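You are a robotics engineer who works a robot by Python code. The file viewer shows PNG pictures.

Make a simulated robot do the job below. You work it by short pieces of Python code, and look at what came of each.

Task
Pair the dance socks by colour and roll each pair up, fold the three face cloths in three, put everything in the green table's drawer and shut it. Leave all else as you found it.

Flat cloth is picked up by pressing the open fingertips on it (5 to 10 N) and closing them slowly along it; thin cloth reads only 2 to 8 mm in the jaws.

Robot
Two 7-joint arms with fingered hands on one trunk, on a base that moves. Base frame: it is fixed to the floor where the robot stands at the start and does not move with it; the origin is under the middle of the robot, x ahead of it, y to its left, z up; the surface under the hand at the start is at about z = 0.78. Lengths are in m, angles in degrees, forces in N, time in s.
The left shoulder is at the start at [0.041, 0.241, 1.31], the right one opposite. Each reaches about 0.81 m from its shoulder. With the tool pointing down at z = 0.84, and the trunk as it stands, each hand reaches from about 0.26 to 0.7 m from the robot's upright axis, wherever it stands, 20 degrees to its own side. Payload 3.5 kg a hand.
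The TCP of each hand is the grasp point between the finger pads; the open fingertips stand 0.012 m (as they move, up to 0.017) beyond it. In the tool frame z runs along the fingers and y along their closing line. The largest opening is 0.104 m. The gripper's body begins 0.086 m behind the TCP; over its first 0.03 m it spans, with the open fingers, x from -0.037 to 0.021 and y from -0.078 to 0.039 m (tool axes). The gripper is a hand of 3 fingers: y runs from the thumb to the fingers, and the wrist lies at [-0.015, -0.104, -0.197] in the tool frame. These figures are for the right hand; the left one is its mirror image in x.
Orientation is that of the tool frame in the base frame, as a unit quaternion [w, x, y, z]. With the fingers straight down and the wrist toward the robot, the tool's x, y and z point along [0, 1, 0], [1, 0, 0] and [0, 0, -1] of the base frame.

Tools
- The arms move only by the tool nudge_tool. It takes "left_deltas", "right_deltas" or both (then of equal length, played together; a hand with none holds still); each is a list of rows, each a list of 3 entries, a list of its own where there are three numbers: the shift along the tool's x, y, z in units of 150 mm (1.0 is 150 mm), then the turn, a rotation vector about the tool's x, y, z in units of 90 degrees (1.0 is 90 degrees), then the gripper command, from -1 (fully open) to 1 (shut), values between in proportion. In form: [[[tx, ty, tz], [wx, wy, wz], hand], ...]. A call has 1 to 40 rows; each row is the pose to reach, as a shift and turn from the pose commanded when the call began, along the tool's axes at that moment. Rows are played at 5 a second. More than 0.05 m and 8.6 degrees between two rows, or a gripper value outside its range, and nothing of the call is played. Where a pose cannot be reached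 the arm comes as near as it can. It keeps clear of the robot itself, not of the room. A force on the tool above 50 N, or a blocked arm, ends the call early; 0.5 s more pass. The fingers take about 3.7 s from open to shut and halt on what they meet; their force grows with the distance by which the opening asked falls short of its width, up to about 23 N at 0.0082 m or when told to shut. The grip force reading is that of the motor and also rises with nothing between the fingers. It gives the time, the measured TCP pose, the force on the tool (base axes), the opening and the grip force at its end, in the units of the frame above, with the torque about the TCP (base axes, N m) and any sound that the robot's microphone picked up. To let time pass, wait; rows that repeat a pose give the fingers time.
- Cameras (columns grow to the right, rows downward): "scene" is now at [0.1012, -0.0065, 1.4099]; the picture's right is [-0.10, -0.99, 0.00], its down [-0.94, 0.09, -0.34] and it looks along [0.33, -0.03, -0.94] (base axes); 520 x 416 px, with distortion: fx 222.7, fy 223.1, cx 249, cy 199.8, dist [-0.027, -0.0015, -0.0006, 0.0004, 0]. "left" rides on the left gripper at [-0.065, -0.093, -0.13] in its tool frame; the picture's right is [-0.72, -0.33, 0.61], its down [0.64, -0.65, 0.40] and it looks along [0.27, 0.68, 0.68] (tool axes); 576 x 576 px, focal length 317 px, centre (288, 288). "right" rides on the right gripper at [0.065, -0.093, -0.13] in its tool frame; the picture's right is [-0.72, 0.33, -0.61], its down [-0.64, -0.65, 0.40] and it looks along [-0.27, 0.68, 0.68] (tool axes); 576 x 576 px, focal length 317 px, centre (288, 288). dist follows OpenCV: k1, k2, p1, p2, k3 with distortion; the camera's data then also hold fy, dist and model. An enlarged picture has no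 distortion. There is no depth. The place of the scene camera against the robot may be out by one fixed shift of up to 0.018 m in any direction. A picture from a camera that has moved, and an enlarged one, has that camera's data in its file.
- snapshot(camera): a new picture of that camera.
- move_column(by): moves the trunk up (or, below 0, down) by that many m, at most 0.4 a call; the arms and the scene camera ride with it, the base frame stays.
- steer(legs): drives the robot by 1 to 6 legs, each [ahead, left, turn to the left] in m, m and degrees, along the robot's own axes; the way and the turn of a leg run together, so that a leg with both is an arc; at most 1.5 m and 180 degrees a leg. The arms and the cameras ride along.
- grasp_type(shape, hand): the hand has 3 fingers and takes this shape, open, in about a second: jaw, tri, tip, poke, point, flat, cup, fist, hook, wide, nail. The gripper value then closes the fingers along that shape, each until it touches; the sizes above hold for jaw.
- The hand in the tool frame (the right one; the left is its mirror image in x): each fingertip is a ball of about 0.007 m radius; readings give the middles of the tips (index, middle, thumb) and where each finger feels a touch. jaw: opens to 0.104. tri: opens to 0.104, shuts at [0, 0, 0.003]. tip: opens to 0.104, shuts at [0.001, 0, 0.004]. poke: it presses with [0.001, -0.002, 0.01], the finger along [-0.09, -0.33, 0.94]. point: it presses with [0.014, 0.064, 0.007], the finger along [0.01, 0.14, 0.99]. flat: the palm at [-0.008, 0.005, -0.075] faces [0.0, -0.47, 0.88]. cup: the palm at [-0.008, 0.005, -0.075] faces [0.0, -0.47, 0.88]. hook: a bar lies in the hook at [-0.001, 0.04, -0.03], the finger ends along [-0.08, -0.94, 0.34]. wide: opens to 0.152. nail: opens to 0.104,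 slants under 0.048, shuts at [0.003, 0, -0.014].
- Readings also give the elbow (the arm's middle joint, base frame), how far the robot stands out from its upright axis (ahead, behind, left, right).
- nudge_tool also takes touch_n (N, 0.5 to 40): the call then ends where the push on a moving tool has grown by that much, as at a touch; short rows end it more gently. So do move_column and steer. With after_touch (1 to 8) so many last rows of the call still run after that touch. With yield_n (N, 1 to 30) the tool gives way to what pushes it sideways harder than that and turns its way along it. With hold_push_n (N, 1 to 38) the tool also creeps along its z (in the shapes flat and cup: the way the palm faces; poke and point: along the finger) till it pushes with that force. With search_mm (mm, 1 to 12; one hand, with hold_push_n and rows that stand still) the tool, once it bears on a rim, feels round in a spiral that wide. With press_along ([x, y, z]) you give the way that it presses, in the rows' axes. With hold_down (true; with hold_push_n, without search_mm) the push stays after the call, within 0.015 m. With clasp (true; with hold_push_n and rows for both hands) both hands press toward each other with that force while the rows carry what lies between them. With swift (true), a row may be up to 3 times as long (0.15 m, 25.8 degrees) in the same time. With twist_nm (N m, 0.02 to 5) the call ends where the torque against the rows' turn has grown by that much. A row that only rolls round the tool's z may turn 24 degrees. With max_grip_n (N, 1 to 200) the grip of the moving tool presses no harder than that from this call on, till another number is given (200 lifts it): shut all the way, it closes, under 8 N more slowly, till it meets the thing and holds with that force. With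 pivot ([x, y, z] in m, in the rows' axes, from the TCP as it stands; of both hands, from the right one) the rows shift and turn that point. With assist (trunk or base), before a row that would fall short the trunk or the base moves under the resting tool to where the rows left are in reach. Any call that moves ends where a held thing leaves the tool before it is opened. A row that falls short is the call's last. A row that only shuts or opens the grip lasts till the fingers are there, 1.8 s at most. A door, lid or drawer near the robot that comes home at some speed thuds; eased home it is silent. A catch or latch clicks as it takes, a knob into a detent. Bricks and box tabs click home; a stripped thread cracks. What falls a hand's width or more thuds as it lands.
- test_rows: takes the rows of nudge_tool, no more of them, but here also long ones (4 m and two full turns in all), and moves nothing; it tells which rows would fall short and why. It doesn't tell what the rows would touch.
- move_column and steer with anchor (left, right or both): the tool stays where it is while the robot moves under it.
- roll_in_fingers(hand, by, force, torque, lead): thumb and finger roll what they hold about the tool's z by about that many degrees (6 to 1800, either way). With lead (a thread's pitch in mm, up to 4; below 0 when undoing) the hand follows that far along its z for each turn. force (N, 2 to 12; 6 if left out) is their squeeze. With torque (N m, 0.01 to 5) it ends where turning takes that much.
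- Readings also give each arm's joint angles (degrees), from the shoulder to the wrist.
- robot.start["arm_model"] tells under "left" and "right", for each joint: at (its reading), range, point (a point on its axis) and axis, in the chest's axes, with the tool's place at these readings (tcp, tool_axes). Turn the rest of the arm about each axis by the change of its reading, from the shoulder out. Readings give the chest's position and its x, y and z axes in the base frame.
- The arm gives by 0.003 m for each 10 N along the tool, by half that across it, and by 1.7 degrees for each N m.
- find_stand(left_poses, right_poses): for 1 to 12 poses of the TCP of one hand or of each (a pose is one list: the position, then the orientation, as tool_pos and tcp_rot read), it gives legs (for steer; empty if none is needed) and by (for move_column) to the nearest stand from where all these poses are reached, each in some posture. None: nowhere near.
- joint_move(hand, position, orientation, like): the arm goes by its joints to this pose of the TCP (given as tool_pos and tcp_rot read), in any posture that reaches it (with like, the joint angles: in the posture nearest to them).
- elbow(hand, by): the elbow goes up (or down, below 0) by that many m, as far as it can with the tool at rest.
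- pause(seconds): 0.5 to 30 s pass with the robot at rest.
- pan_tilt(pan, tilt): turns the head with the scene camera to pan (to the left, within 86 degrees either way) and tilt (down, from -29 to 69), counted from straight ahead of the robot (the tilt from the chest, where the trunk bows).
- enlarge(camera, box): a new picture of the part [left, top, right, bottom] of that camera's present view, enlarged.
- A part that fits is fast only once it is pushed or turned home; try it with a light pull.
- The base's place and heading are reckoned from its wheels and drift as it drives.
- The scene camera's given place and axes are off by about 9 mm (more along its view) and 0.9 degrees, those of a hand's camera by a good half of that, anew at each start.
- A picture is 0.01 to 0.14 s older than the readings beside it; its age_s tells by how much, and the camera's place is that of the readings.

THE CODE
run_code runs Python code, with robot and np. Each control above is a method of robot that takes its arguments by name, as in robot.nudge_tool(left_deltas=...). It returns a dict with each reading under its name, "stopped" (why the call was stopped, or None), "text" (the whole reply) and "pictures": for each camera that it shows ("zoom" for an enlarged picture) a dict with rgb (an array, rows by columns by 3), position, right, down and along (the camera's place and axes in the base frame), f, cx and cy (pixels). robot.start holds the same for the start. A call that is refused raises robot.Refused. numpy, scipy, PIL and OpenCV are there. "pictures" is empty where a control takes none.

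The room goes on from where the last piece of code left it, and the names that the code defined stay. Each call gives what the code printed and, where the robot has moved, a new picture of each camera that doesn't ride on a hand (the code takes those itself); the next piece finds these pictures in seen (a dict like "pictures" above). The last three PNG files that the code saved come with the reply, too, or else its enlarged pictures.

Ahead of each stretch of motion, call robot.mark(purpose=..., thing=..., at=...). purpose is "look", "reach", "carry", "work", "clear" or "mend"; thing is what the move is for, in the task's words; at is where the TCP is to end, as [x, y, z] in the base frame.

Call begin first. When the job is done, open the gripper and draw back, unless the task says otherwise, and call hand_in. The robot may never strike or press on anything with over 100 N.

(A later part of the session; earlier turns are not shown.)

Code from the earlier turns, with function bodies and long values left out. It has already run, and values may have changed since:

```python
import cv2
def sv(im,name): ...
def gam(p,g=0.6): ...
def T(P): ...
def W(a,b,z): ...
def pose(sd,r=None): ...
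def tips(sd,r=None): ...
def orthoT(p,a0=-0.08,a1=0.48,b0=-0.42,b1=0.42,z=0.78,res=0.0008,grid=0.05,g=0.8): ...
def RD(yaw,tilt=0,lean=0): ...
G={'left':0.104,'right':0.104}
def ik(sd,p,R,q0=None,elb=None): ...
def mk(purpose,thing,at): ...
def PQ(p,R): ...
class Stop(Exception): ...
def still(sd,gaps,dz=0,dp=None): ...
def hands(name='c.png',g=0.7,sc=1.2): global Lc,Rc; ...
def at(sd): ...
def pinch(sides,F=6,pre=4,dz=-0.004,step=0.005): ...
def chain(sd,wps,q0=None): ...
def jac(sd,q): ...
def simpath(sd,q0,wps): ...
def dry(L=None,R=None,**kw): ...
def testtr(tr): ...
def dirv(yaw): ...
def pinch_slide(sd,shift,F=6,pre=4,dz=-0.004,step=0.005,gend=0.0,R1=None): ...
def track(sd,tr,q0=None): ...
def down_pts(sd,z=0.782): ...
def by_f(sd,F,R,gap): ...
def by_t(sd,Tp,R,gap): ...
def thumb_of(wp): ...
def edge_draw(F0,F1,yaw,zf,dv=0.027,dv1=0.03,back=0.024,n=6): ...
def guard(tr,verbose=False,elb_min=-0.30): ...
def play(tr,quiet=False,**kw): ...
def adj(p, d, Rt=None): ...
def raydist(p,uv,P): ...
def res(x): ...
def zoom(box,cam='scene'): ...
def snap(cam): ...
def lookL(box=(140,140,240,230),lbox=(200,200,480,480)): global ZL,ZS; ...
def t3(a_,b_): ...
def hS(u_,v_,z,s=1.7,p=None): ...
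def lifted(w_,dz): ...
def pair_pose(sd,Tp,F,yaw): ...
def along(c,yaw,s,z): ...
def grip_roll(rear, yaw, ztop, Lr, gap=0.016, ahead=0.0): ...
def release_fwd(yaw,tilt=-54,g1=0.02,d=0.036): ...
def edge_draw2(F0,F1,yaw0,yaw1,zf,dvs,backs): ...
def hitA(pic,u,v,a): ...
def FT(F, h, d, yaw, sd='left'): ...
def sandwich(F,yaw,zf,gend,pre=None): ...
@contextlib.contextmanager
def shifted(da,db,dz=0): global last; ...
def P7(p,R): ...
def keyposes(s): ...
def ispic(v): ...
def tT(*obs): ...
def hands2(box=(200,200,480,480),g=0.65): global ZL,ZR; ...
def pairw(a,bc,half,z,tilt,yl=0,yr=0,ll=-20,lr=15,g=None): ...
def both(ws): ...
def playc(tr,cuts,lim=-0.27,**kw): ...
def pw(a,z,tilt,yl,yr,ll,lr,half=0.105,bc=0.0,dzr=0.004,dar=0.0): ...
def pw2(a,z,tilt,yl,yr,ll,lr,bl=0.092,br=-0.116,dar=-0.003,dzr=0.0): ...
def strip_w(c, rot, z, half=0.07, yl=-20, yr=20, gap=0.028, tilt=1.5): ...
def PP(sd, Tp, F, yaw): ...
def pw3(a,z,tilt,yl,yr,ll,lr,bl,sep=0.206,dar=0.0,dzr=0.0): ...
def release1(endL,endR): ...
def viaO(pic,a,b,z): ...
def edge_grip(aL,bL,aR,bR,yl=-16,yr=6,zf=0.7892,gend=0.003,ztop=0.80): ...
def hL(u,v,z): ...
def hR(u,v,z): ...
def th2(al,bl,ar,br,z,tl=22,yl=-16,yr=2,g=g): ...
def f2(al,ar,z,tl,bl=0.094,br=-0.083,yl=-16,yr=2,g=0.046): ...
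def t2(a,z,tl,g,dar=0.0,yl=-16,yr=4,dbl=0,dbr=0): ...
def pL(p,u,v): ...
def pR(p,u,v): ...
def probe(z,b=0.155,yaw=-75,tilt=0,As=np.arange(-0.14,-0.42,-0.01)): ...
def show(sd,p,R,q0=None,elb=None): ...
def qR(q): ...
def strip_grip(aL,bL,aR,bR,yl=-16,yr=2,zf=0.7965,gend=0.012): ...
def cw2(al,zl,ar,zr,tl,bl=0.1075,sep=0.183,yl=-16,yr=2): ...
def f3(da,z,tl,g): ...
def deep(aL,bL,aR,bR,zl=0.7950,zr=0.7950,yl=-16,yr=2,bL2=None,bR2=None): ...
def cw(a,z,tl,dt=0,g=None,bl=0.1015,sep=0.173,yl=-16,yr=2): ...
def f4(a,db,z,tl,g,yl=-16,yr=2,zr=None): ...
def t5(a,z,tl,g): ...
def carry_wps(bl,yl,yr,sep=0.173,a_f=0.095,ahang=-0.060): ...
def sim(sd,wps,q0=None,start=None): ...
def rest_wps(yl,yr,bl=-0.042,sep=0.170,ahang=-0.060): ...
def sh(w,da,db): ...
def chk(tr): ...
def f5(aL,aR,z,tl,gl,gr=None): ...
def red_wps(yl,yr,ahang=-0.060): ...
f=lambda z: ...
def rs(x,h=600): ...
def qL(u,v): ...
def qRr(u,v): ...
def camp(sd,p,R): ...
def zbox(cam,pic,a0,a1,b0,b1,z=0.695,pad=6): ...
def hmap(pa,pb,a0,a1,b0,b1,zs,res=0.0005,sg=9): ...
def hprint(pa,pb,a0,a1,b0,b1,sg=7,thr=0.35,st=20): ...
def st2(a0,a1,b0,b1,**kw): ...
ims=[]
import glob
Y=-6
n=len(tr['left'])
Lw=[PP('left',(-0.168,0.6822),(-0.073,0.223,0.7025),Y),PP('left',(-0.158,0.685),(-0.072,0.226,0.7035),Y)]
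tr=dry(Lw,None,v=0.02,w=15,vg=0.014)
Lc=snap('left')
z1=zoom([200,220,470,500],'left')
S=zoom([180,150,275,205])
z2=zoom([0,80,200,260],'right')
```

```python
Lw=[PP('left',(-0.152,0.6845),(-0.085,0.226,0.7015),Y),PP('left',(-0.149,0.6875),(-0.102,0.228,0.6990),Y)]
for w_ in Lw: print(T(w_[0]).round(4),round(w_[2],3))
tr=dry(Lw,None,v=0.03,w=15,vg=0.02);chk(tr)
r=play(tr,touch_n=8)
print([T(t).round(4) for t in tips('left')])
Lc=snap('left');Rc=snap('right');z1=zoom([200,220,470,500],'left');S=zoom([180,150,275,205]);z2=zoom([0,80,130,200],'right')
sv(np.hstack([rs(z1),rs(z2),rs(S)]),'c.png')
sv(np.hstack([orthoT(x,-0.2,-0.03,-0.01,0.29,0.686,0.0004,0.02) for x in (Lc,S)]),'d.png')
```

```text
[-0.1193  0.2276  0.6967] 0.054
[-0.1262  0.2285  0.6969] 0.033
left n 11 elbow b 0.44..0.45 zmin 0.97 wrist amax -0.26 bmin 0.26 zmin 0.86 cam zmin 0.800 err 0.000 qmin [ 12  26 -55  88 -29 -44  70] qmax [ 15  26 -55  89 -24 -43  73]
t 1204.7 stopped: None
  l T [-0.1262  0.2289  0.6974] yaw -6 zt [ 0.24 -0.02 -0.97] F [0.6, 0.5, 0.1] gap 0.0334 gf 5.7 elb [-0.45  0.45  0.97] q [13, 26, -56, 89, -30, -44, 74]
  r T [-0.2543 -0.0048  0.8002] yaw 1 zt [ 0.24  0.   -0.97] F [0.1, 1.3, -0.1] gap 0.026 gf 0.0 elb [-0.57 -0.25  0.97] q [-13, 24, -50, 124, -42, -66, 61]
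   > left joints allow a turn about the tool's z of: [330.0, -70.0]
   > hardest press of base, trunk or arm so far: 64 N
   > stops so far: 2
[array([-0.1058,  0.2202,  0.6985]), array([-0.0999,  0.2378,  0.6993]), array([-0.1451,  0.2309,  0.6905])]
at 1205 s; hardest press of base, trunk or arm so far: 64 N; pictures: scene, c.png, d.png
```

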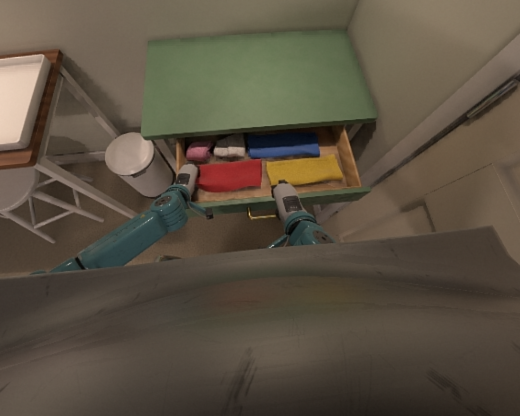

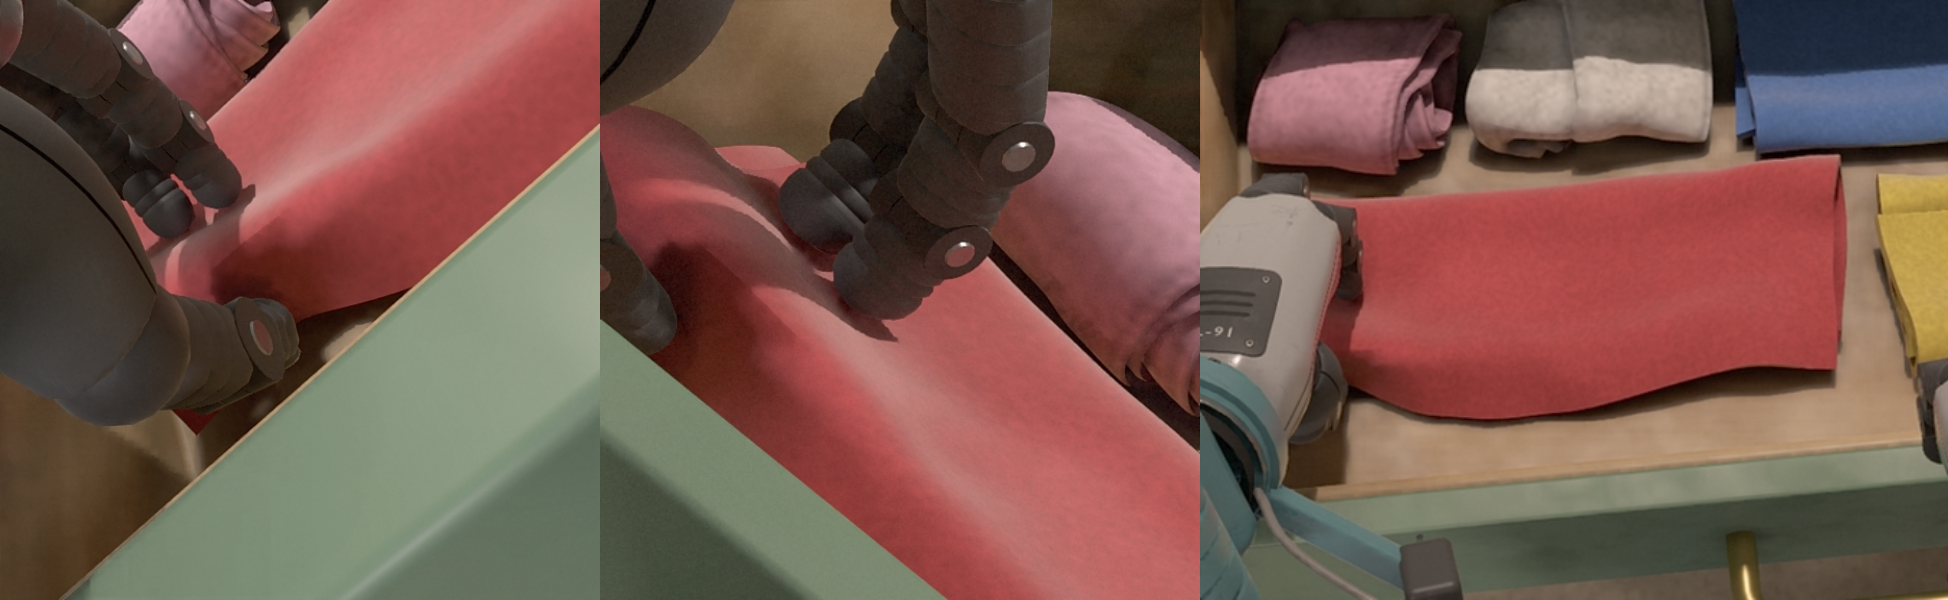

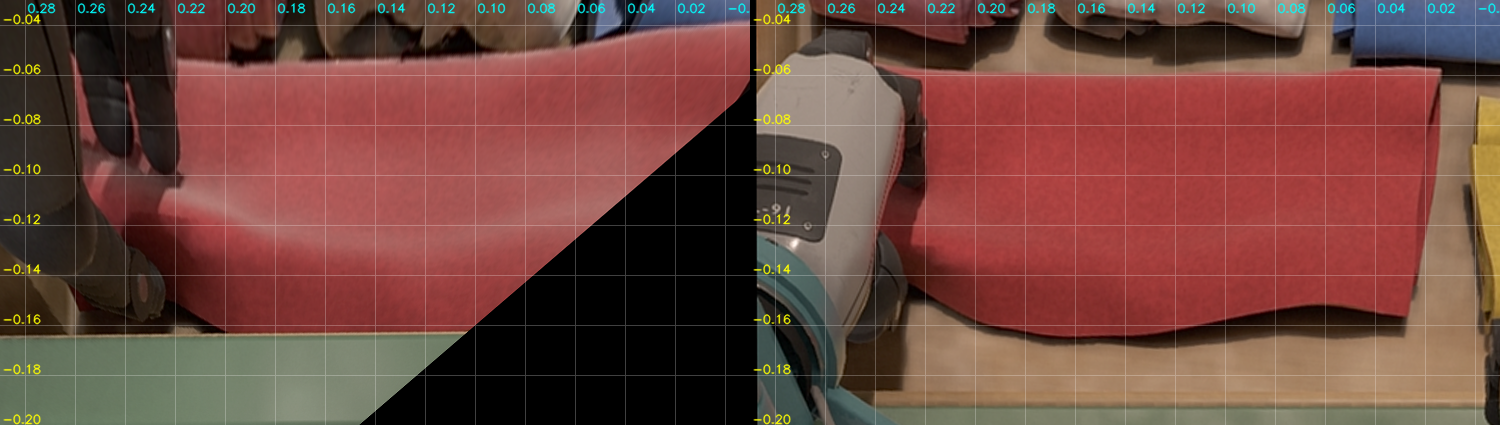

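```python
w1=PP('left',(-0.144,0.6935),(-0.115,0.229,0.6975),Y)
Lw=[w1,(W(-0.1295,0.2295,0.6995),RD(Y,8),0.0)]
for w_ in Lw: print(T(w_[0]).round(4),round(w_[2],3))
tr=dry(Lw,None,v=0.03,w=15,vg=0.02);tr['left']+=[tr['left'][-1]]*2;chk(tr)
r=play(tr,max_grip_n=8)
print([T(t).round(4) for t in tips('left')])
Lc=snap('left');Rc=snap('right');z1=zoom([200,220,470,500],'left');S=zoom([180,150,275,205]);z2=zoom([0,80,130,200],'right')
sv(np.hstack([rs(z1),rs(z2),rs(S)]),'c.png')
```

```text
[-0.1299  0.2286  0.6992] 0.014
[-0.1295  0.2295  0.6995] 0.0
left n 10 elbow b 0.45..0.45 zmin 0.97 wrist amax -0.26 bmin 0.26 zmin 0.86 cam zmin 0.802 err 0.000 qmin [ 13  27 -57  90 -29 -48  67] qmax [ 16  28 -56  91 -17 -44  73]
t 1207.8 stopped: None
  l T [-0.1297  0.2297  0.6992] yaw -6 zt [ 0.13 -0.02 -0.99] F [0.2, 0.3, -1.2] gap 0.0139 gf 7.9 elb [-0.43  0.46  0.98] q [16, 28, -57, 91, -17, -48, 67]
  r T [-0.2542 -0.0048  0.8002] yaw 1 zt [ 0.24  0.   -0.97] F [0.0, 1.4, -0.1] gap 0.026 gf 0.0 elb [-0.57 -0.25  0.97] q [-13, 24, -50, 124, -42, -66, 61]
   > left_mean force: [0.09, 0.16, -0.89]
   > right_mean force: [0.13, 1.5, -0.28]
   > left joints allow a turn about the tool's z of: [330.0, -70.0]
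   > hardest press of base, trunk or arm so far: 64 N
   > stops so far: 2
[array([-0.117 ,  0.2224,  0.698 ]), array([-0.1147,  0.2387,  0.6974]), array([-0.1387,  0.2296,  0.6959])]
at 1208 s; hardest press of base, trunk or arm so far: 64 N; pictures: scene, c.png
```

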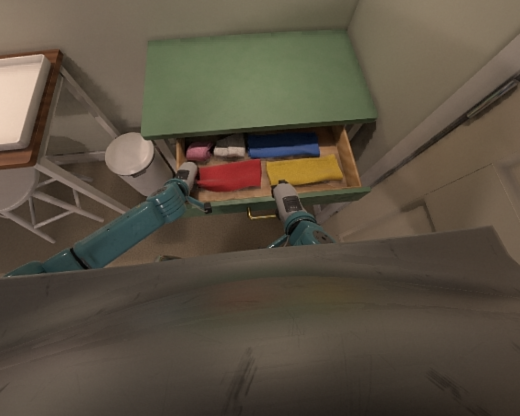

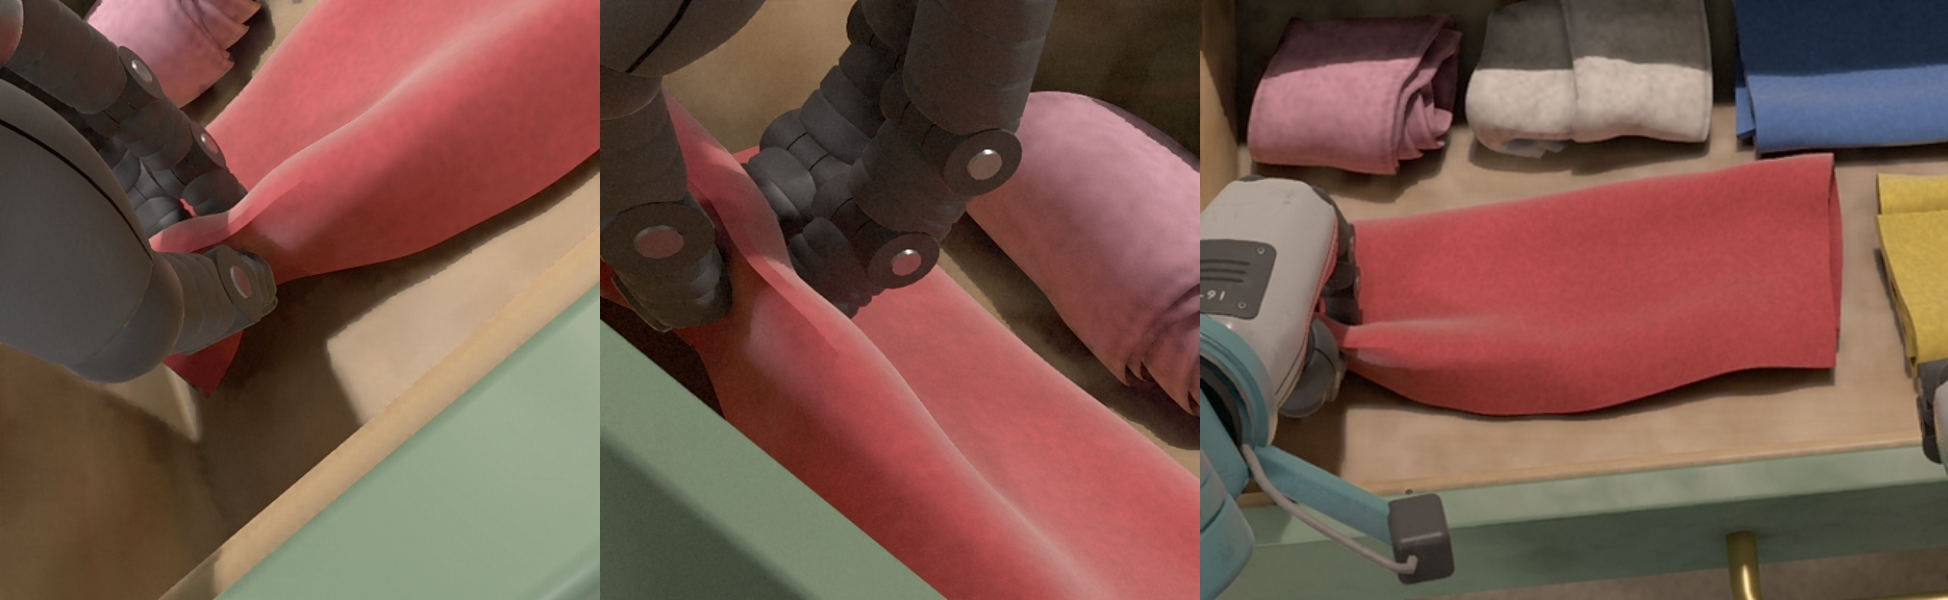

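```python
Lw=[(W(-0.122,0.230,0.712),RD(Y,2),0.0),(W(-0.110,0.231,0.722),RD(Y,-6),0.0)]
tr=dry(Lw,None,v=0.03,w=15);chk(tr)
mk('mend','red face cloth top flap',W(-0.10,0.235,0.72))
r=play(tr)
Lc=snap('left');Rc=snap('right');z1=zoom([200,220,470,500],'left');S=zoom([180,150,275,205]);z2=zoom([0,60,160,220],'right')
sv(np.hstack([rs(z1),rs(z2),rs(S)]),'c.png')
sv(np.hstack([orthoT(x,-0.2,-0.03,-0.01,0.29,0.686,0.0004,0.02) for x in (Lc,S)]),'d.png')
```

```text
left n 7 elbow b 0.45..0.46 zmin 0.98 wrist amax -0.19 bmin 0.25 zmin 0.88 cam zmin 0.820 err 0.000 qmin [ 17  27 -58  90 -15 -60  52] qmax [ 28  28 -57  93   9 -49  66]
t 1209.6 stopped: None
  l T [-0.1098  0.2312  0.7225] yaw -6 zt [-0.11  0.01 -0.99] F [-0.5, -0.3, 0.1] gap 0.0124 gf 7.7 elb [-0.38  0.45  1.  ] q [28, 27, -58, 90, 9, -60, 52]
  r T [-0.2543 -0.0048  0.8002] yaw 1 zt [ 0.24  0.   -0.97] F [0.0, 1.6, -0.2] gap 0.026 gf 0.1 elb [-0.57 -0.25  0.97] q [-13, 24, -50, 124, -42, -66, 61]
   > left joints allow a turn about the tool's z of: [110.0, -110.0]
   > hardest press of base, trunk or arm so far: 64 N
   > stops so far: 2
at 1210 s; hardest press of base, trunk or arm so far: 64 N; pictures: scene, c.png, d.png
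```

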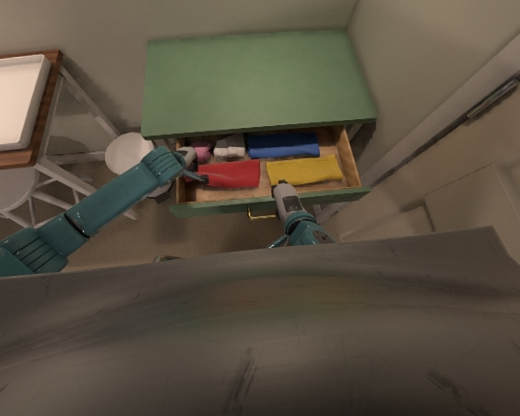

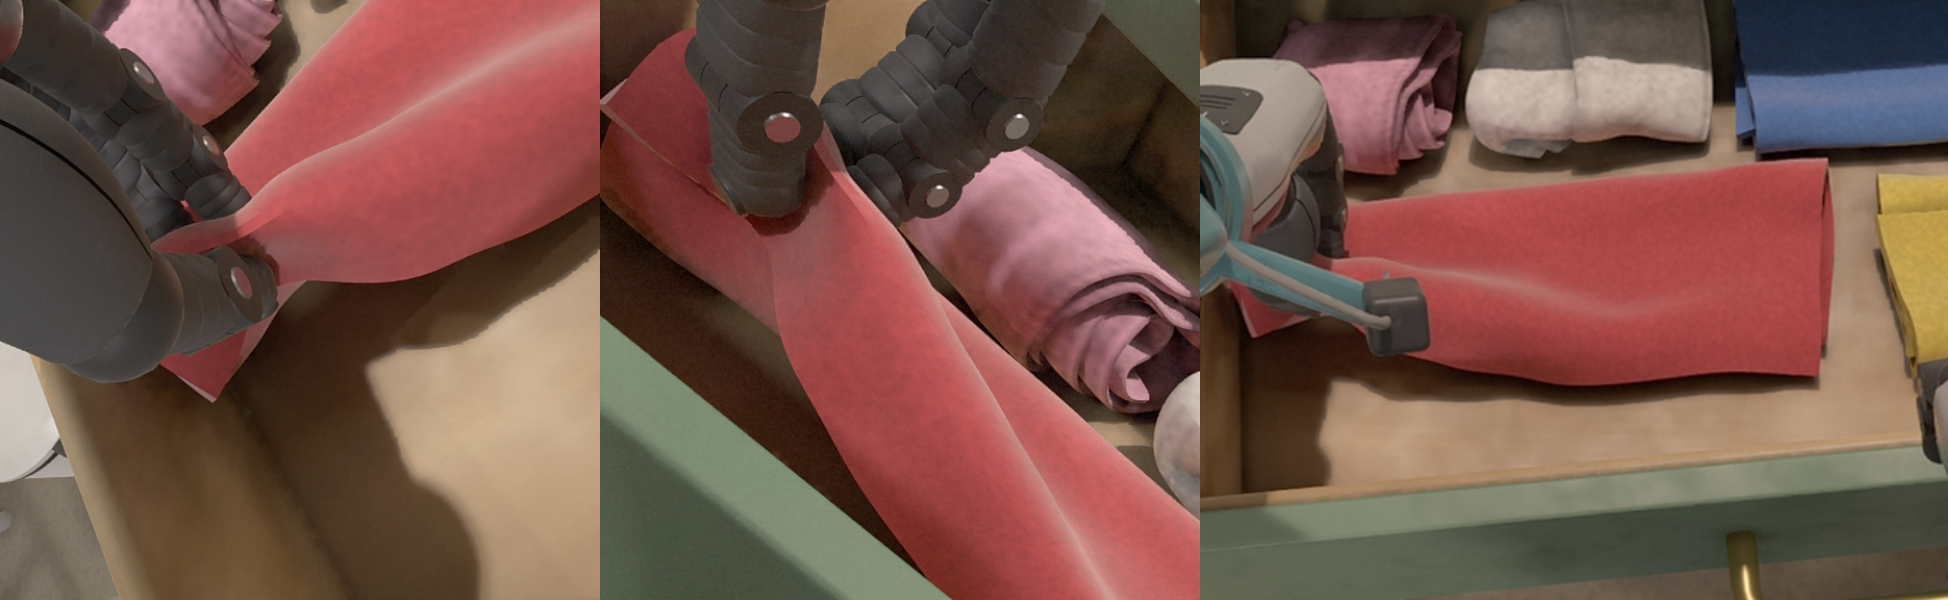

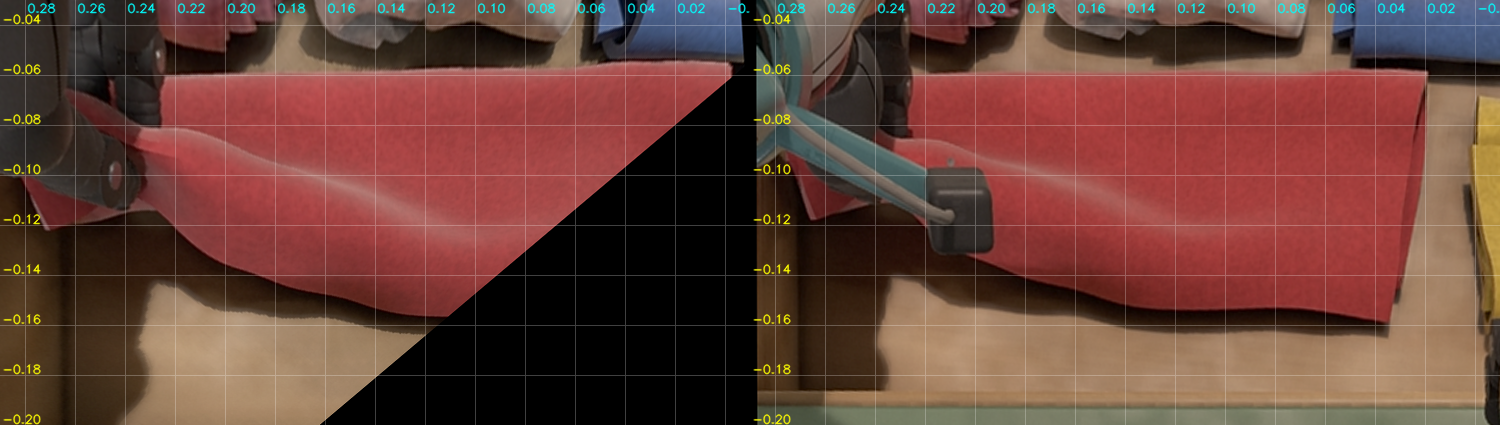

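```python
z1=zoom([300,300,390,400],'left');z2=zoom([0,70,80,170],'right');z3=zoom([183,165,220,195])
def rg(x,h=700,g=0.5):
    im=gam(x,g)['rgb'];return cv2.resize(im,(int(im.shape[1]*h/im.shape[0]),h))
sv(np.hstack([rg(z1),rg(z2),rg(z3)]),'c.png')
hands('d.png',g=0.55,sc=1.6)
print([T(t).round(4) for t in tips('left')])
```

```text
[array([-0.0989,  0.2239,  0.7185]), array([-0.0964,  0.2407,  0.7177]), array([-0.1203,  0.2318,  0.722 ])]
at 1210 s; hardest press of base, trunk or arm so far: 64 N; pictures: d.png
```

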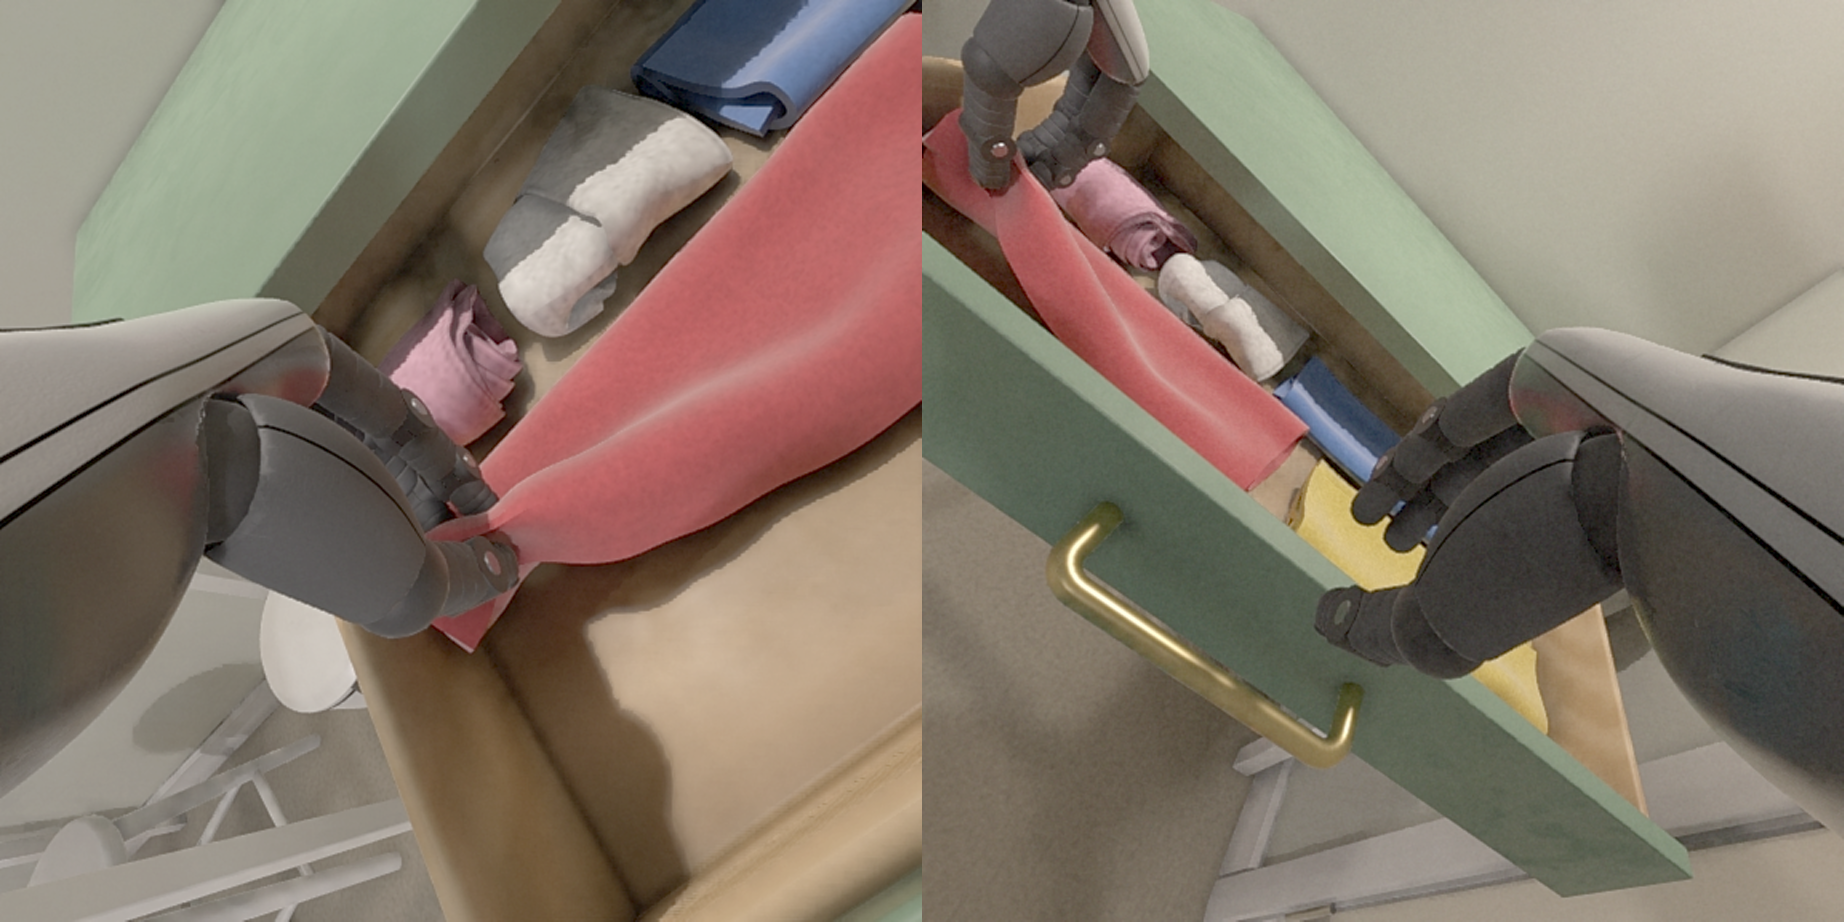

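```python
sv(np.hstack([rg(z1),rg(z2),rg(z3)]),'e.png')
```

```text
at 1210 s; hardest press of base, trunk or arm so far: 64 N; pictures: none, as the robot has not moved
```

View /e.png

```text
The path /e.png does not exist. Please provide a valid path.
```

```python
z1=zoom([250,310,360,420],'left');z2=zoom([0,60,90,180],'right');z3=zoom([183,165,220,195])
sv(np.hstack([rg(z1),rg(z2),rg(z3)]),'c.png')
```

```text
at 1210 s; hardest press of base, trunk or arm so far: 64 N; pictures: none, as the robot has not moved
```

```python
im=np.hstack([rg(z1,600),rg(z2,600),rg(z3,600)]);print(im.shape)
sv(im,'c.png')
```

```text
(600, 1948, 3)
at 1210 s; hardest press of base, trunk or arm so far: 64 N; pictures: c.png
```

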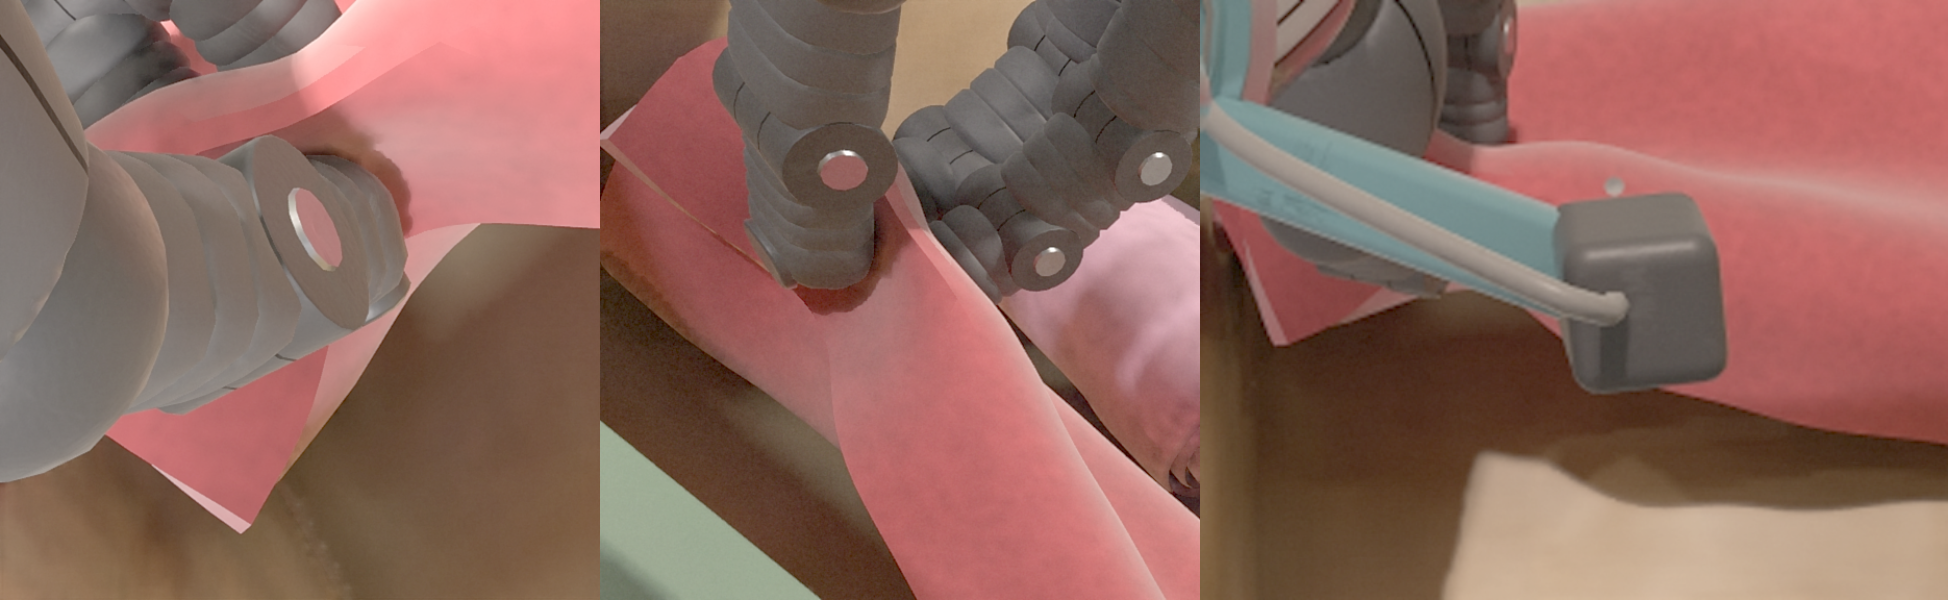

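```python
Lw=[(W(-0.124,0.227,0.710),RD(Y,2),0.0),(W(-0.1305,0.224,0.7005),RD(Y,7),0.0)]
tr=dry(Lw,None,v=0.03,w=15);chk(tr)
mk('mend','red face cloth top flap',Lw[-1][0])
r=play(tr,quiet=True)
G['left']=0.0124
Lw=[(W(-0.1275,0.224,0.7025),RD(Y,6),0.026),(W(-0.1275,0.224,0.706),RD(Y,5),0.028)]
tr=dry(Lw,None,v=0.02,w=15,vg=0.02);chk(tr)
r=play(tr)
print([T(t).round(4) for t in tips('left')])
Lc=snap('left');Rc=snap('right');z1=zoom([200,220,470,500],'left');S=zoom([180,150,275,205]);z2=zoom([0,60,160,220],'right')
sv(np.hstack([rs(z1),rs(z2),rs(S)]),'c.png')
sv(np.hstack([orthoT(x,-0.2,-0.03,-0.01,0.29,0.686,0.0004,0.02) for x in (Lc,S)]),'d.png')
```

```text
left n 7 elbow b 0.45..0.45 zmin 0.98 wrist amax -0.20 bmin 0.25 zmin 0.88 cam zmin 0.818 err 0.000 qmin [ 17  27 -58  91 -16 -59  53] qmax [ 27  28 -57  92   8 -49  66]
left n 6 elbow b 0.45..0.45 zmin 0.98 wrist amax -0.25 bmin 0.25 zmin 0.88 cam zmin 0.818 err 0.000 qmin [ 17  27 -58  91 -16 -52  64] qmax [ 19  28 -58  92 -12 -50  66]
t 1212.9 stopped: None
  l T [-0.1278  0.2239  0.7056] yaw -6 zt [ 0.09 -0.01 -1.  ] F [0.3, 0.1, 0.0] gap 0.0254 gf 0.1 elb [-0.42  0.45  0.98] q [19, 28, -58, 92, -12, -52, 64]
  r T [-0.2542 -0.0048  0.8002] yaw 1 zt [ 0.24  0.   -0.97] F [0.2, 1.7, -0.2] gap 0.026 gf 0.0 elb [-0.57 -0.25  0.97] q [-13, 24, -50, 124, -42, -66, 61]
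   > left joints allow a turn about the tool's z of: [60.0, -80.0]
   > hardest press of base, trunk or arm so far: 64 N
   > stops so far: 2
[array([-0.1075,  0.2161,  0.7034]), array([-0.1055,  0.2323,  0.7031]), array([-0.1478,  0.2269,  0.7006])]
at 1213 s; hardest press of base, trunk or arm so far: 64 N; pictures: scene, c.png, d.png
```

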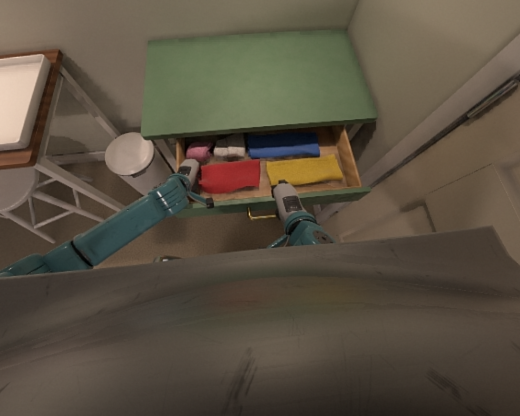

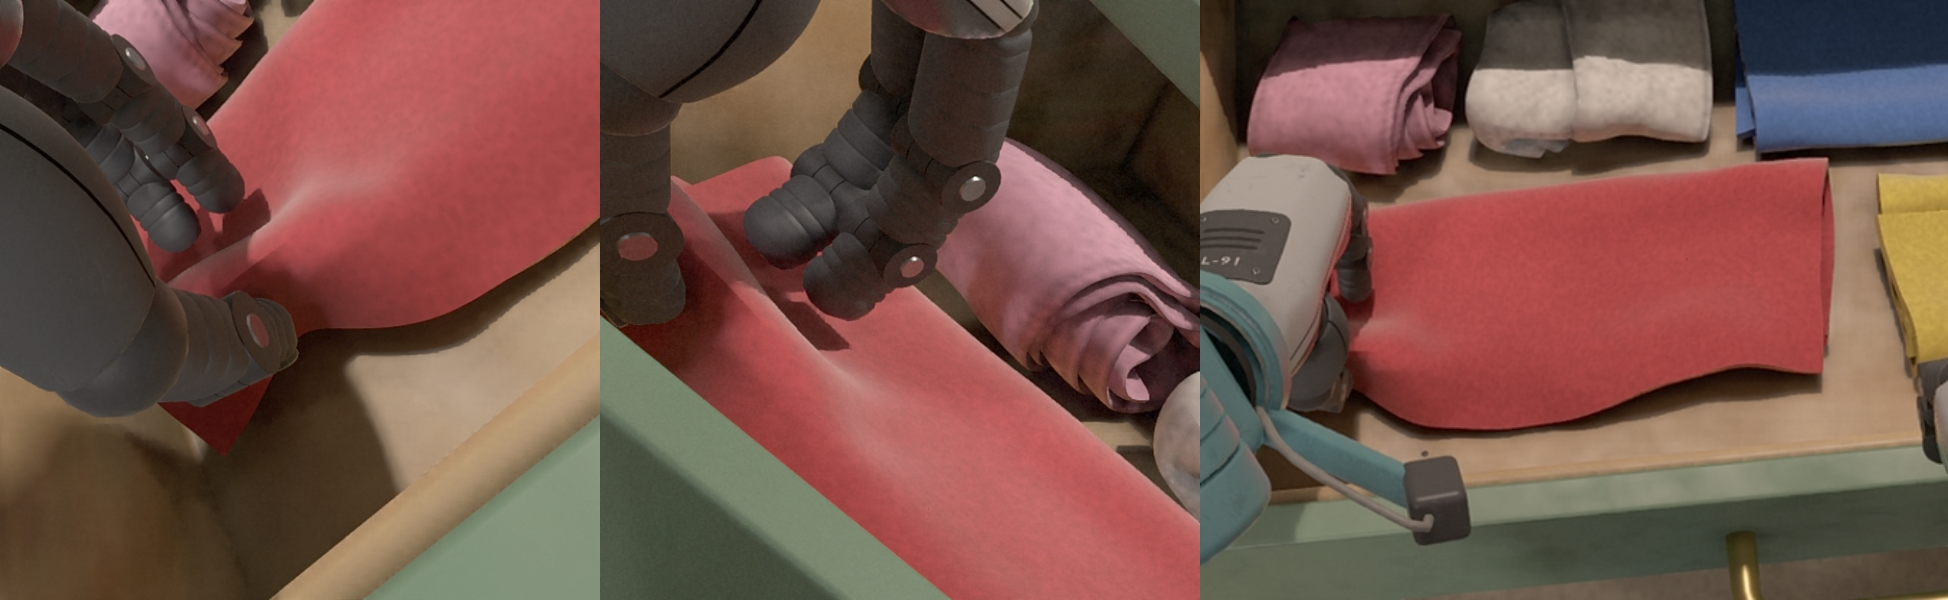

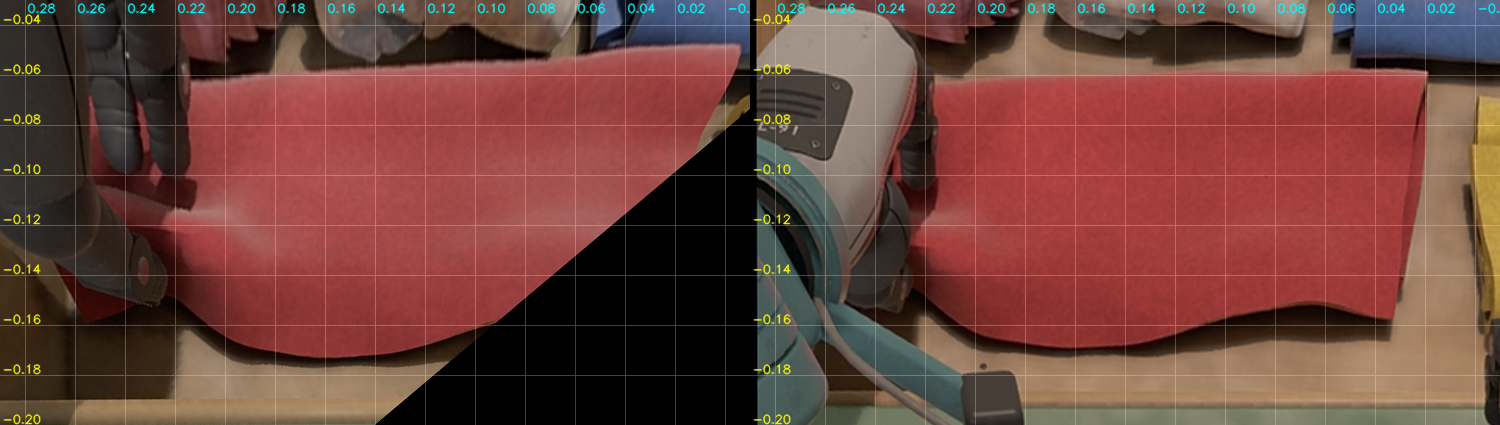

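```python
Lw=[(W(-0.1275,0.227,0.7025),RD(Y,3),0.022),(W(-0.127,0.228,0.7025),RD(Y,2),0.0)]
tr=dry(Lw,None,v=0.02,w=15,vg=0.02);tr['left']+=[tr['left'][-1]]*2;chk(tr)
r=play(tr,max_grip_n=8)
print([T(t).round(4) for t in tips('left')])
Lc=snap('left');Rc=snap('right');z1=zoom([200,220,470,500],'left');S=zoom([180,150,275,205]);z2=zoom([0,60,160,220],'right')
sv(np.hstack([rs(z1),rs(z2),rs(S)]),'c.png')
```

```text
left n 8 elbow b 0.45..0.45 zmin 0.98 wrist amax -0.24 bmin 0.25 zmin 0.89 cam zmin 0.827 err 0.000 qmin [ 19  28 -59  91 -11 -53  61] qmax [ 21  28 -58  92  -6 -52  63]
t 1215.4 stopped: None
  l T [-0.1272  0.2283  0.7033] yaw -6 zt [ 0.03 -0.   -1.  ] F [0.0, -0.3, 0.2] gap 0.0137 gf 7.7 elb [-0.41  0.46  0.98] q [21, 28, -59, 92, -6, -53, 61]
  r T [-0.2542 -0.0048  0.8002] yaw 1 zt [ 0.24  0.   -0.97] F [0.2, 1.3, -0.2] gap 0.026 gf 0.0 elb [-0.57 -0.25  0.97] q [-13, 24, -50, 124, -42, -66, 61]
   > left_mean force: [0.04, -0.08, 0.25]
   > right_mean force: [0.23, 1.49, -0.16]
   > left joints allow a turn about the tool's z of: [50.0, -90.0]
   > hardest press of base, trunk or arm so far: 64 N
   > stops so far: 2
[array([-0.1169,  0.2208,  0.6998]), array([-0.1133,  0.2382,  0.7004]), array([-0.1382,  0.2296,  0.7004])]
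at 1215 s; hardest press of base, trunk or arm so far: 64 N; pictures: scene, c.png
```

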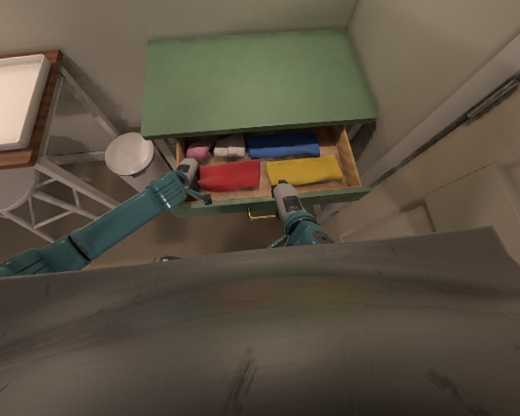

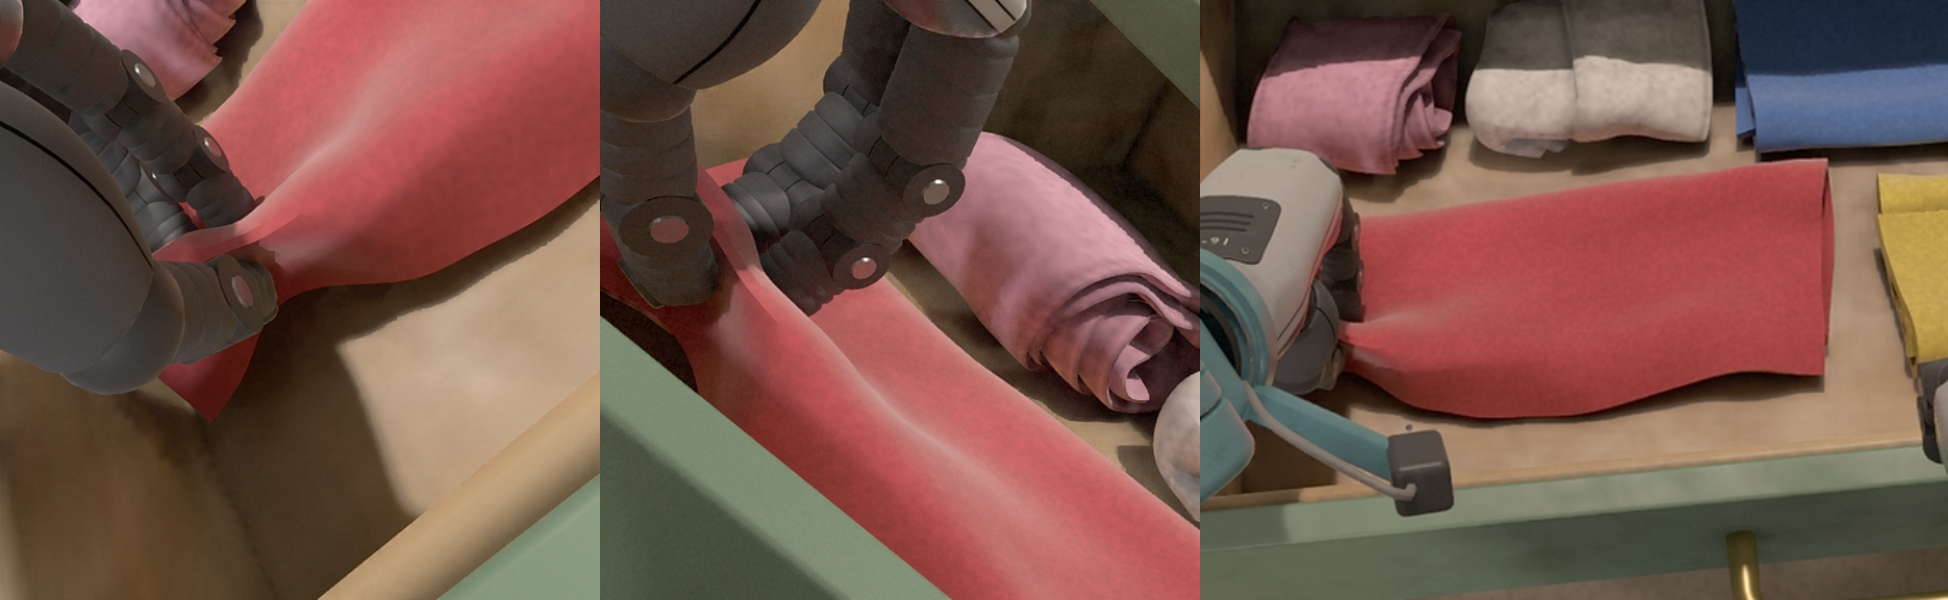

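```python
Lw=[(W(-0.120,0.229,0.718),RD(Y,-3),0.0)]
tr=dry(Lw,None,v=0.03,w=15);chk(tr)
r=play(tr)
Lc=snap('left');Rc=snap('right');z1=zoom([220,260,420,460],'left');S=zoom([180,150,275,205]);z2=zoom([0,60,140,200],'right')
sv(np.hstack([rg(z1,560,0.6),rg(z2,560,0.6),rg(S,560,0.6)]),'c.png')
```

```text
left n 4 elbow b 0.46..0.46 zmin 0.99 wrist amax -0.21 bmin 0.25 zmin 0.90 cam zmin 0.834 err 0.000 qmin [ 21  28 -59  92  -4 -58  56] qmax [ 25  28 -59  92   3 -54  60]
t 1216.5 stopped: None
  l T [-0.1203  0.2288  0.7179] yaw -6 zt [-0.05  0.   -1.  ] F [0.2, 0.0, -0.4] gap 0.0118 gf 7.5 elb [-0.39  0.46  0.99] q [24, 28, -58, 92, 3, -58, 56]
  r T [-0.2543 -0.0048  0.8002] yaw 1 zt [ 0.24  0.   -0.97] F [0.1, 1.7, -0.1] gap 0.026 gf 0.1 elb [-0.57 -0.25  0.97] q [-13, 24, -50, 124, -42, -66, 61]
   > left joints allow a turn about the tool's z of: [50.0, -120.0]
   > hardest press of base, trunk or arm so far: 64 N
   > stops so far: 2
at 1217 s; hardest press of base, trunk or arm so far: 64 N; pictures: scene, c.png
```

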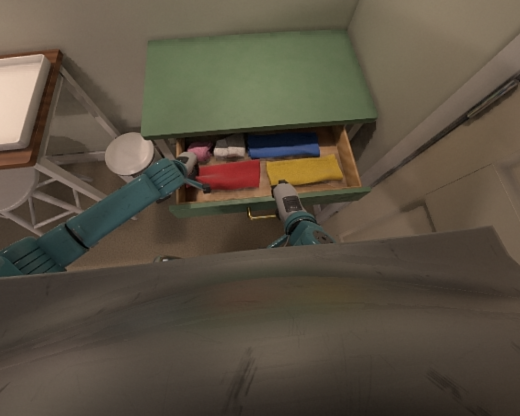

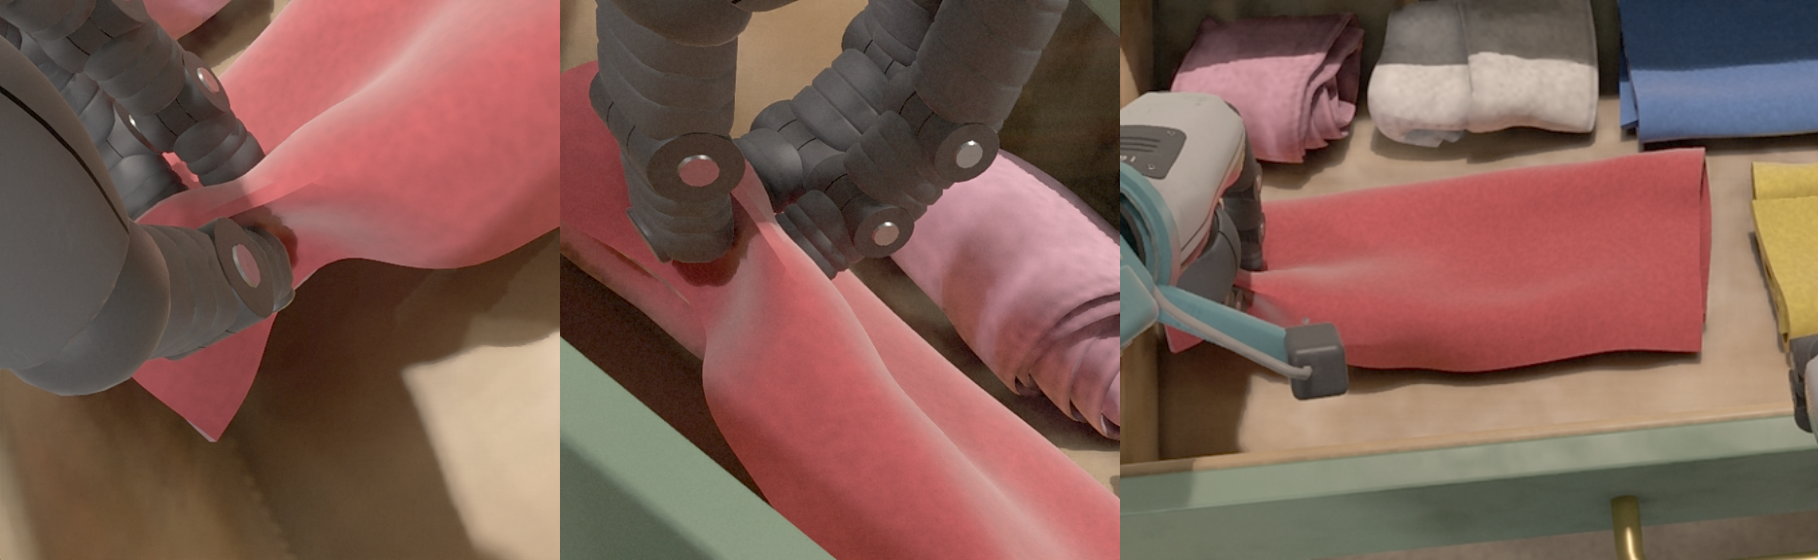

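```python
Lw=[(W(-0.126,0.226,0.724),RD(Y,-12),0.0)]
tr=dry(Lw,None,v=0.03,w=15);chk(tr)
mk('clear','red face cloth',W(-0.14,0.226,0.75))
play(tr,quiet=True)
G['left']=0.0118
p,Rr=pose('left');R0=RD(Y,-14)
F0=p+Rr@np.array([0.002,0.0118/2+0.0073,0.0037])
w1=by_f('left',F0+np.array([0,0,0.002]),R0,0.04)
w2=(w1[0]+np.array([0,0,0.02]),RD(Y,-8),0.042)
tr=dry([w1,w2],None,v=0.06,w=20);chk(tr)
r=play(tr,max_grip_n=200)
hands(sc=1.6)
S=zoom([180,150,275,205]);sv(np.hstack([orthoT(x,-0.2,-0.03,-0.01,0.29,0.686,0.0004,0.02) for x in (Lc,S)]),'d.png')
```

```text
left n 5 elbow b 0.45..0.45 zmin 0.99 wrist amax -0.19 bmin 0.25 zmin 0.92 cam zmin 0.855 err 0.000 qmin [ 25  26 -59  91   5 -65  50] qmax [ 29  28 -59  92  15 -59  55]
left n 9 elbow b 0.45..0.47 zmin 1.00 wrist amax -0.18 bmin 0.25 zmin 0.94 cam zmin 0.872 err 0.000 qmin [ 26  27 -58  91  11 -68  49] qmax [ 29  30 -58 101  17 -66  54]
t 1220.2 stopped: None
  l T [-0.1393  0.2278  0.7495] yaw -6 zt [-0.14  0.02 -0.99] F [0.6, 0.1, 0.4] gap 0.0401 gf 0.1 elb [-0.38  0.47  1.  ] q [27, 30, -59, 100, 10, -68, 54]
  r T [-0.2542 -0.0047  0.8002] yaw 1 zt [ 0.24  0.   -0.97] F [0.2, 1.5, 0.1] gap 0.026 gf 0.0 elb [-0.57 -0.25  0.97] q [-13, 24, -50, 124, -42, -66, 61]
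   > left joints allow a turn about the tool's z of: [140.0, -140.0]
   > hardest press of base, trunk or arm so far: 64 N
   > stops so far: 2
at 1220 s; hardest press of base, trunk or arm so far: 64 N; pictures: scene, c.png, d.png
```

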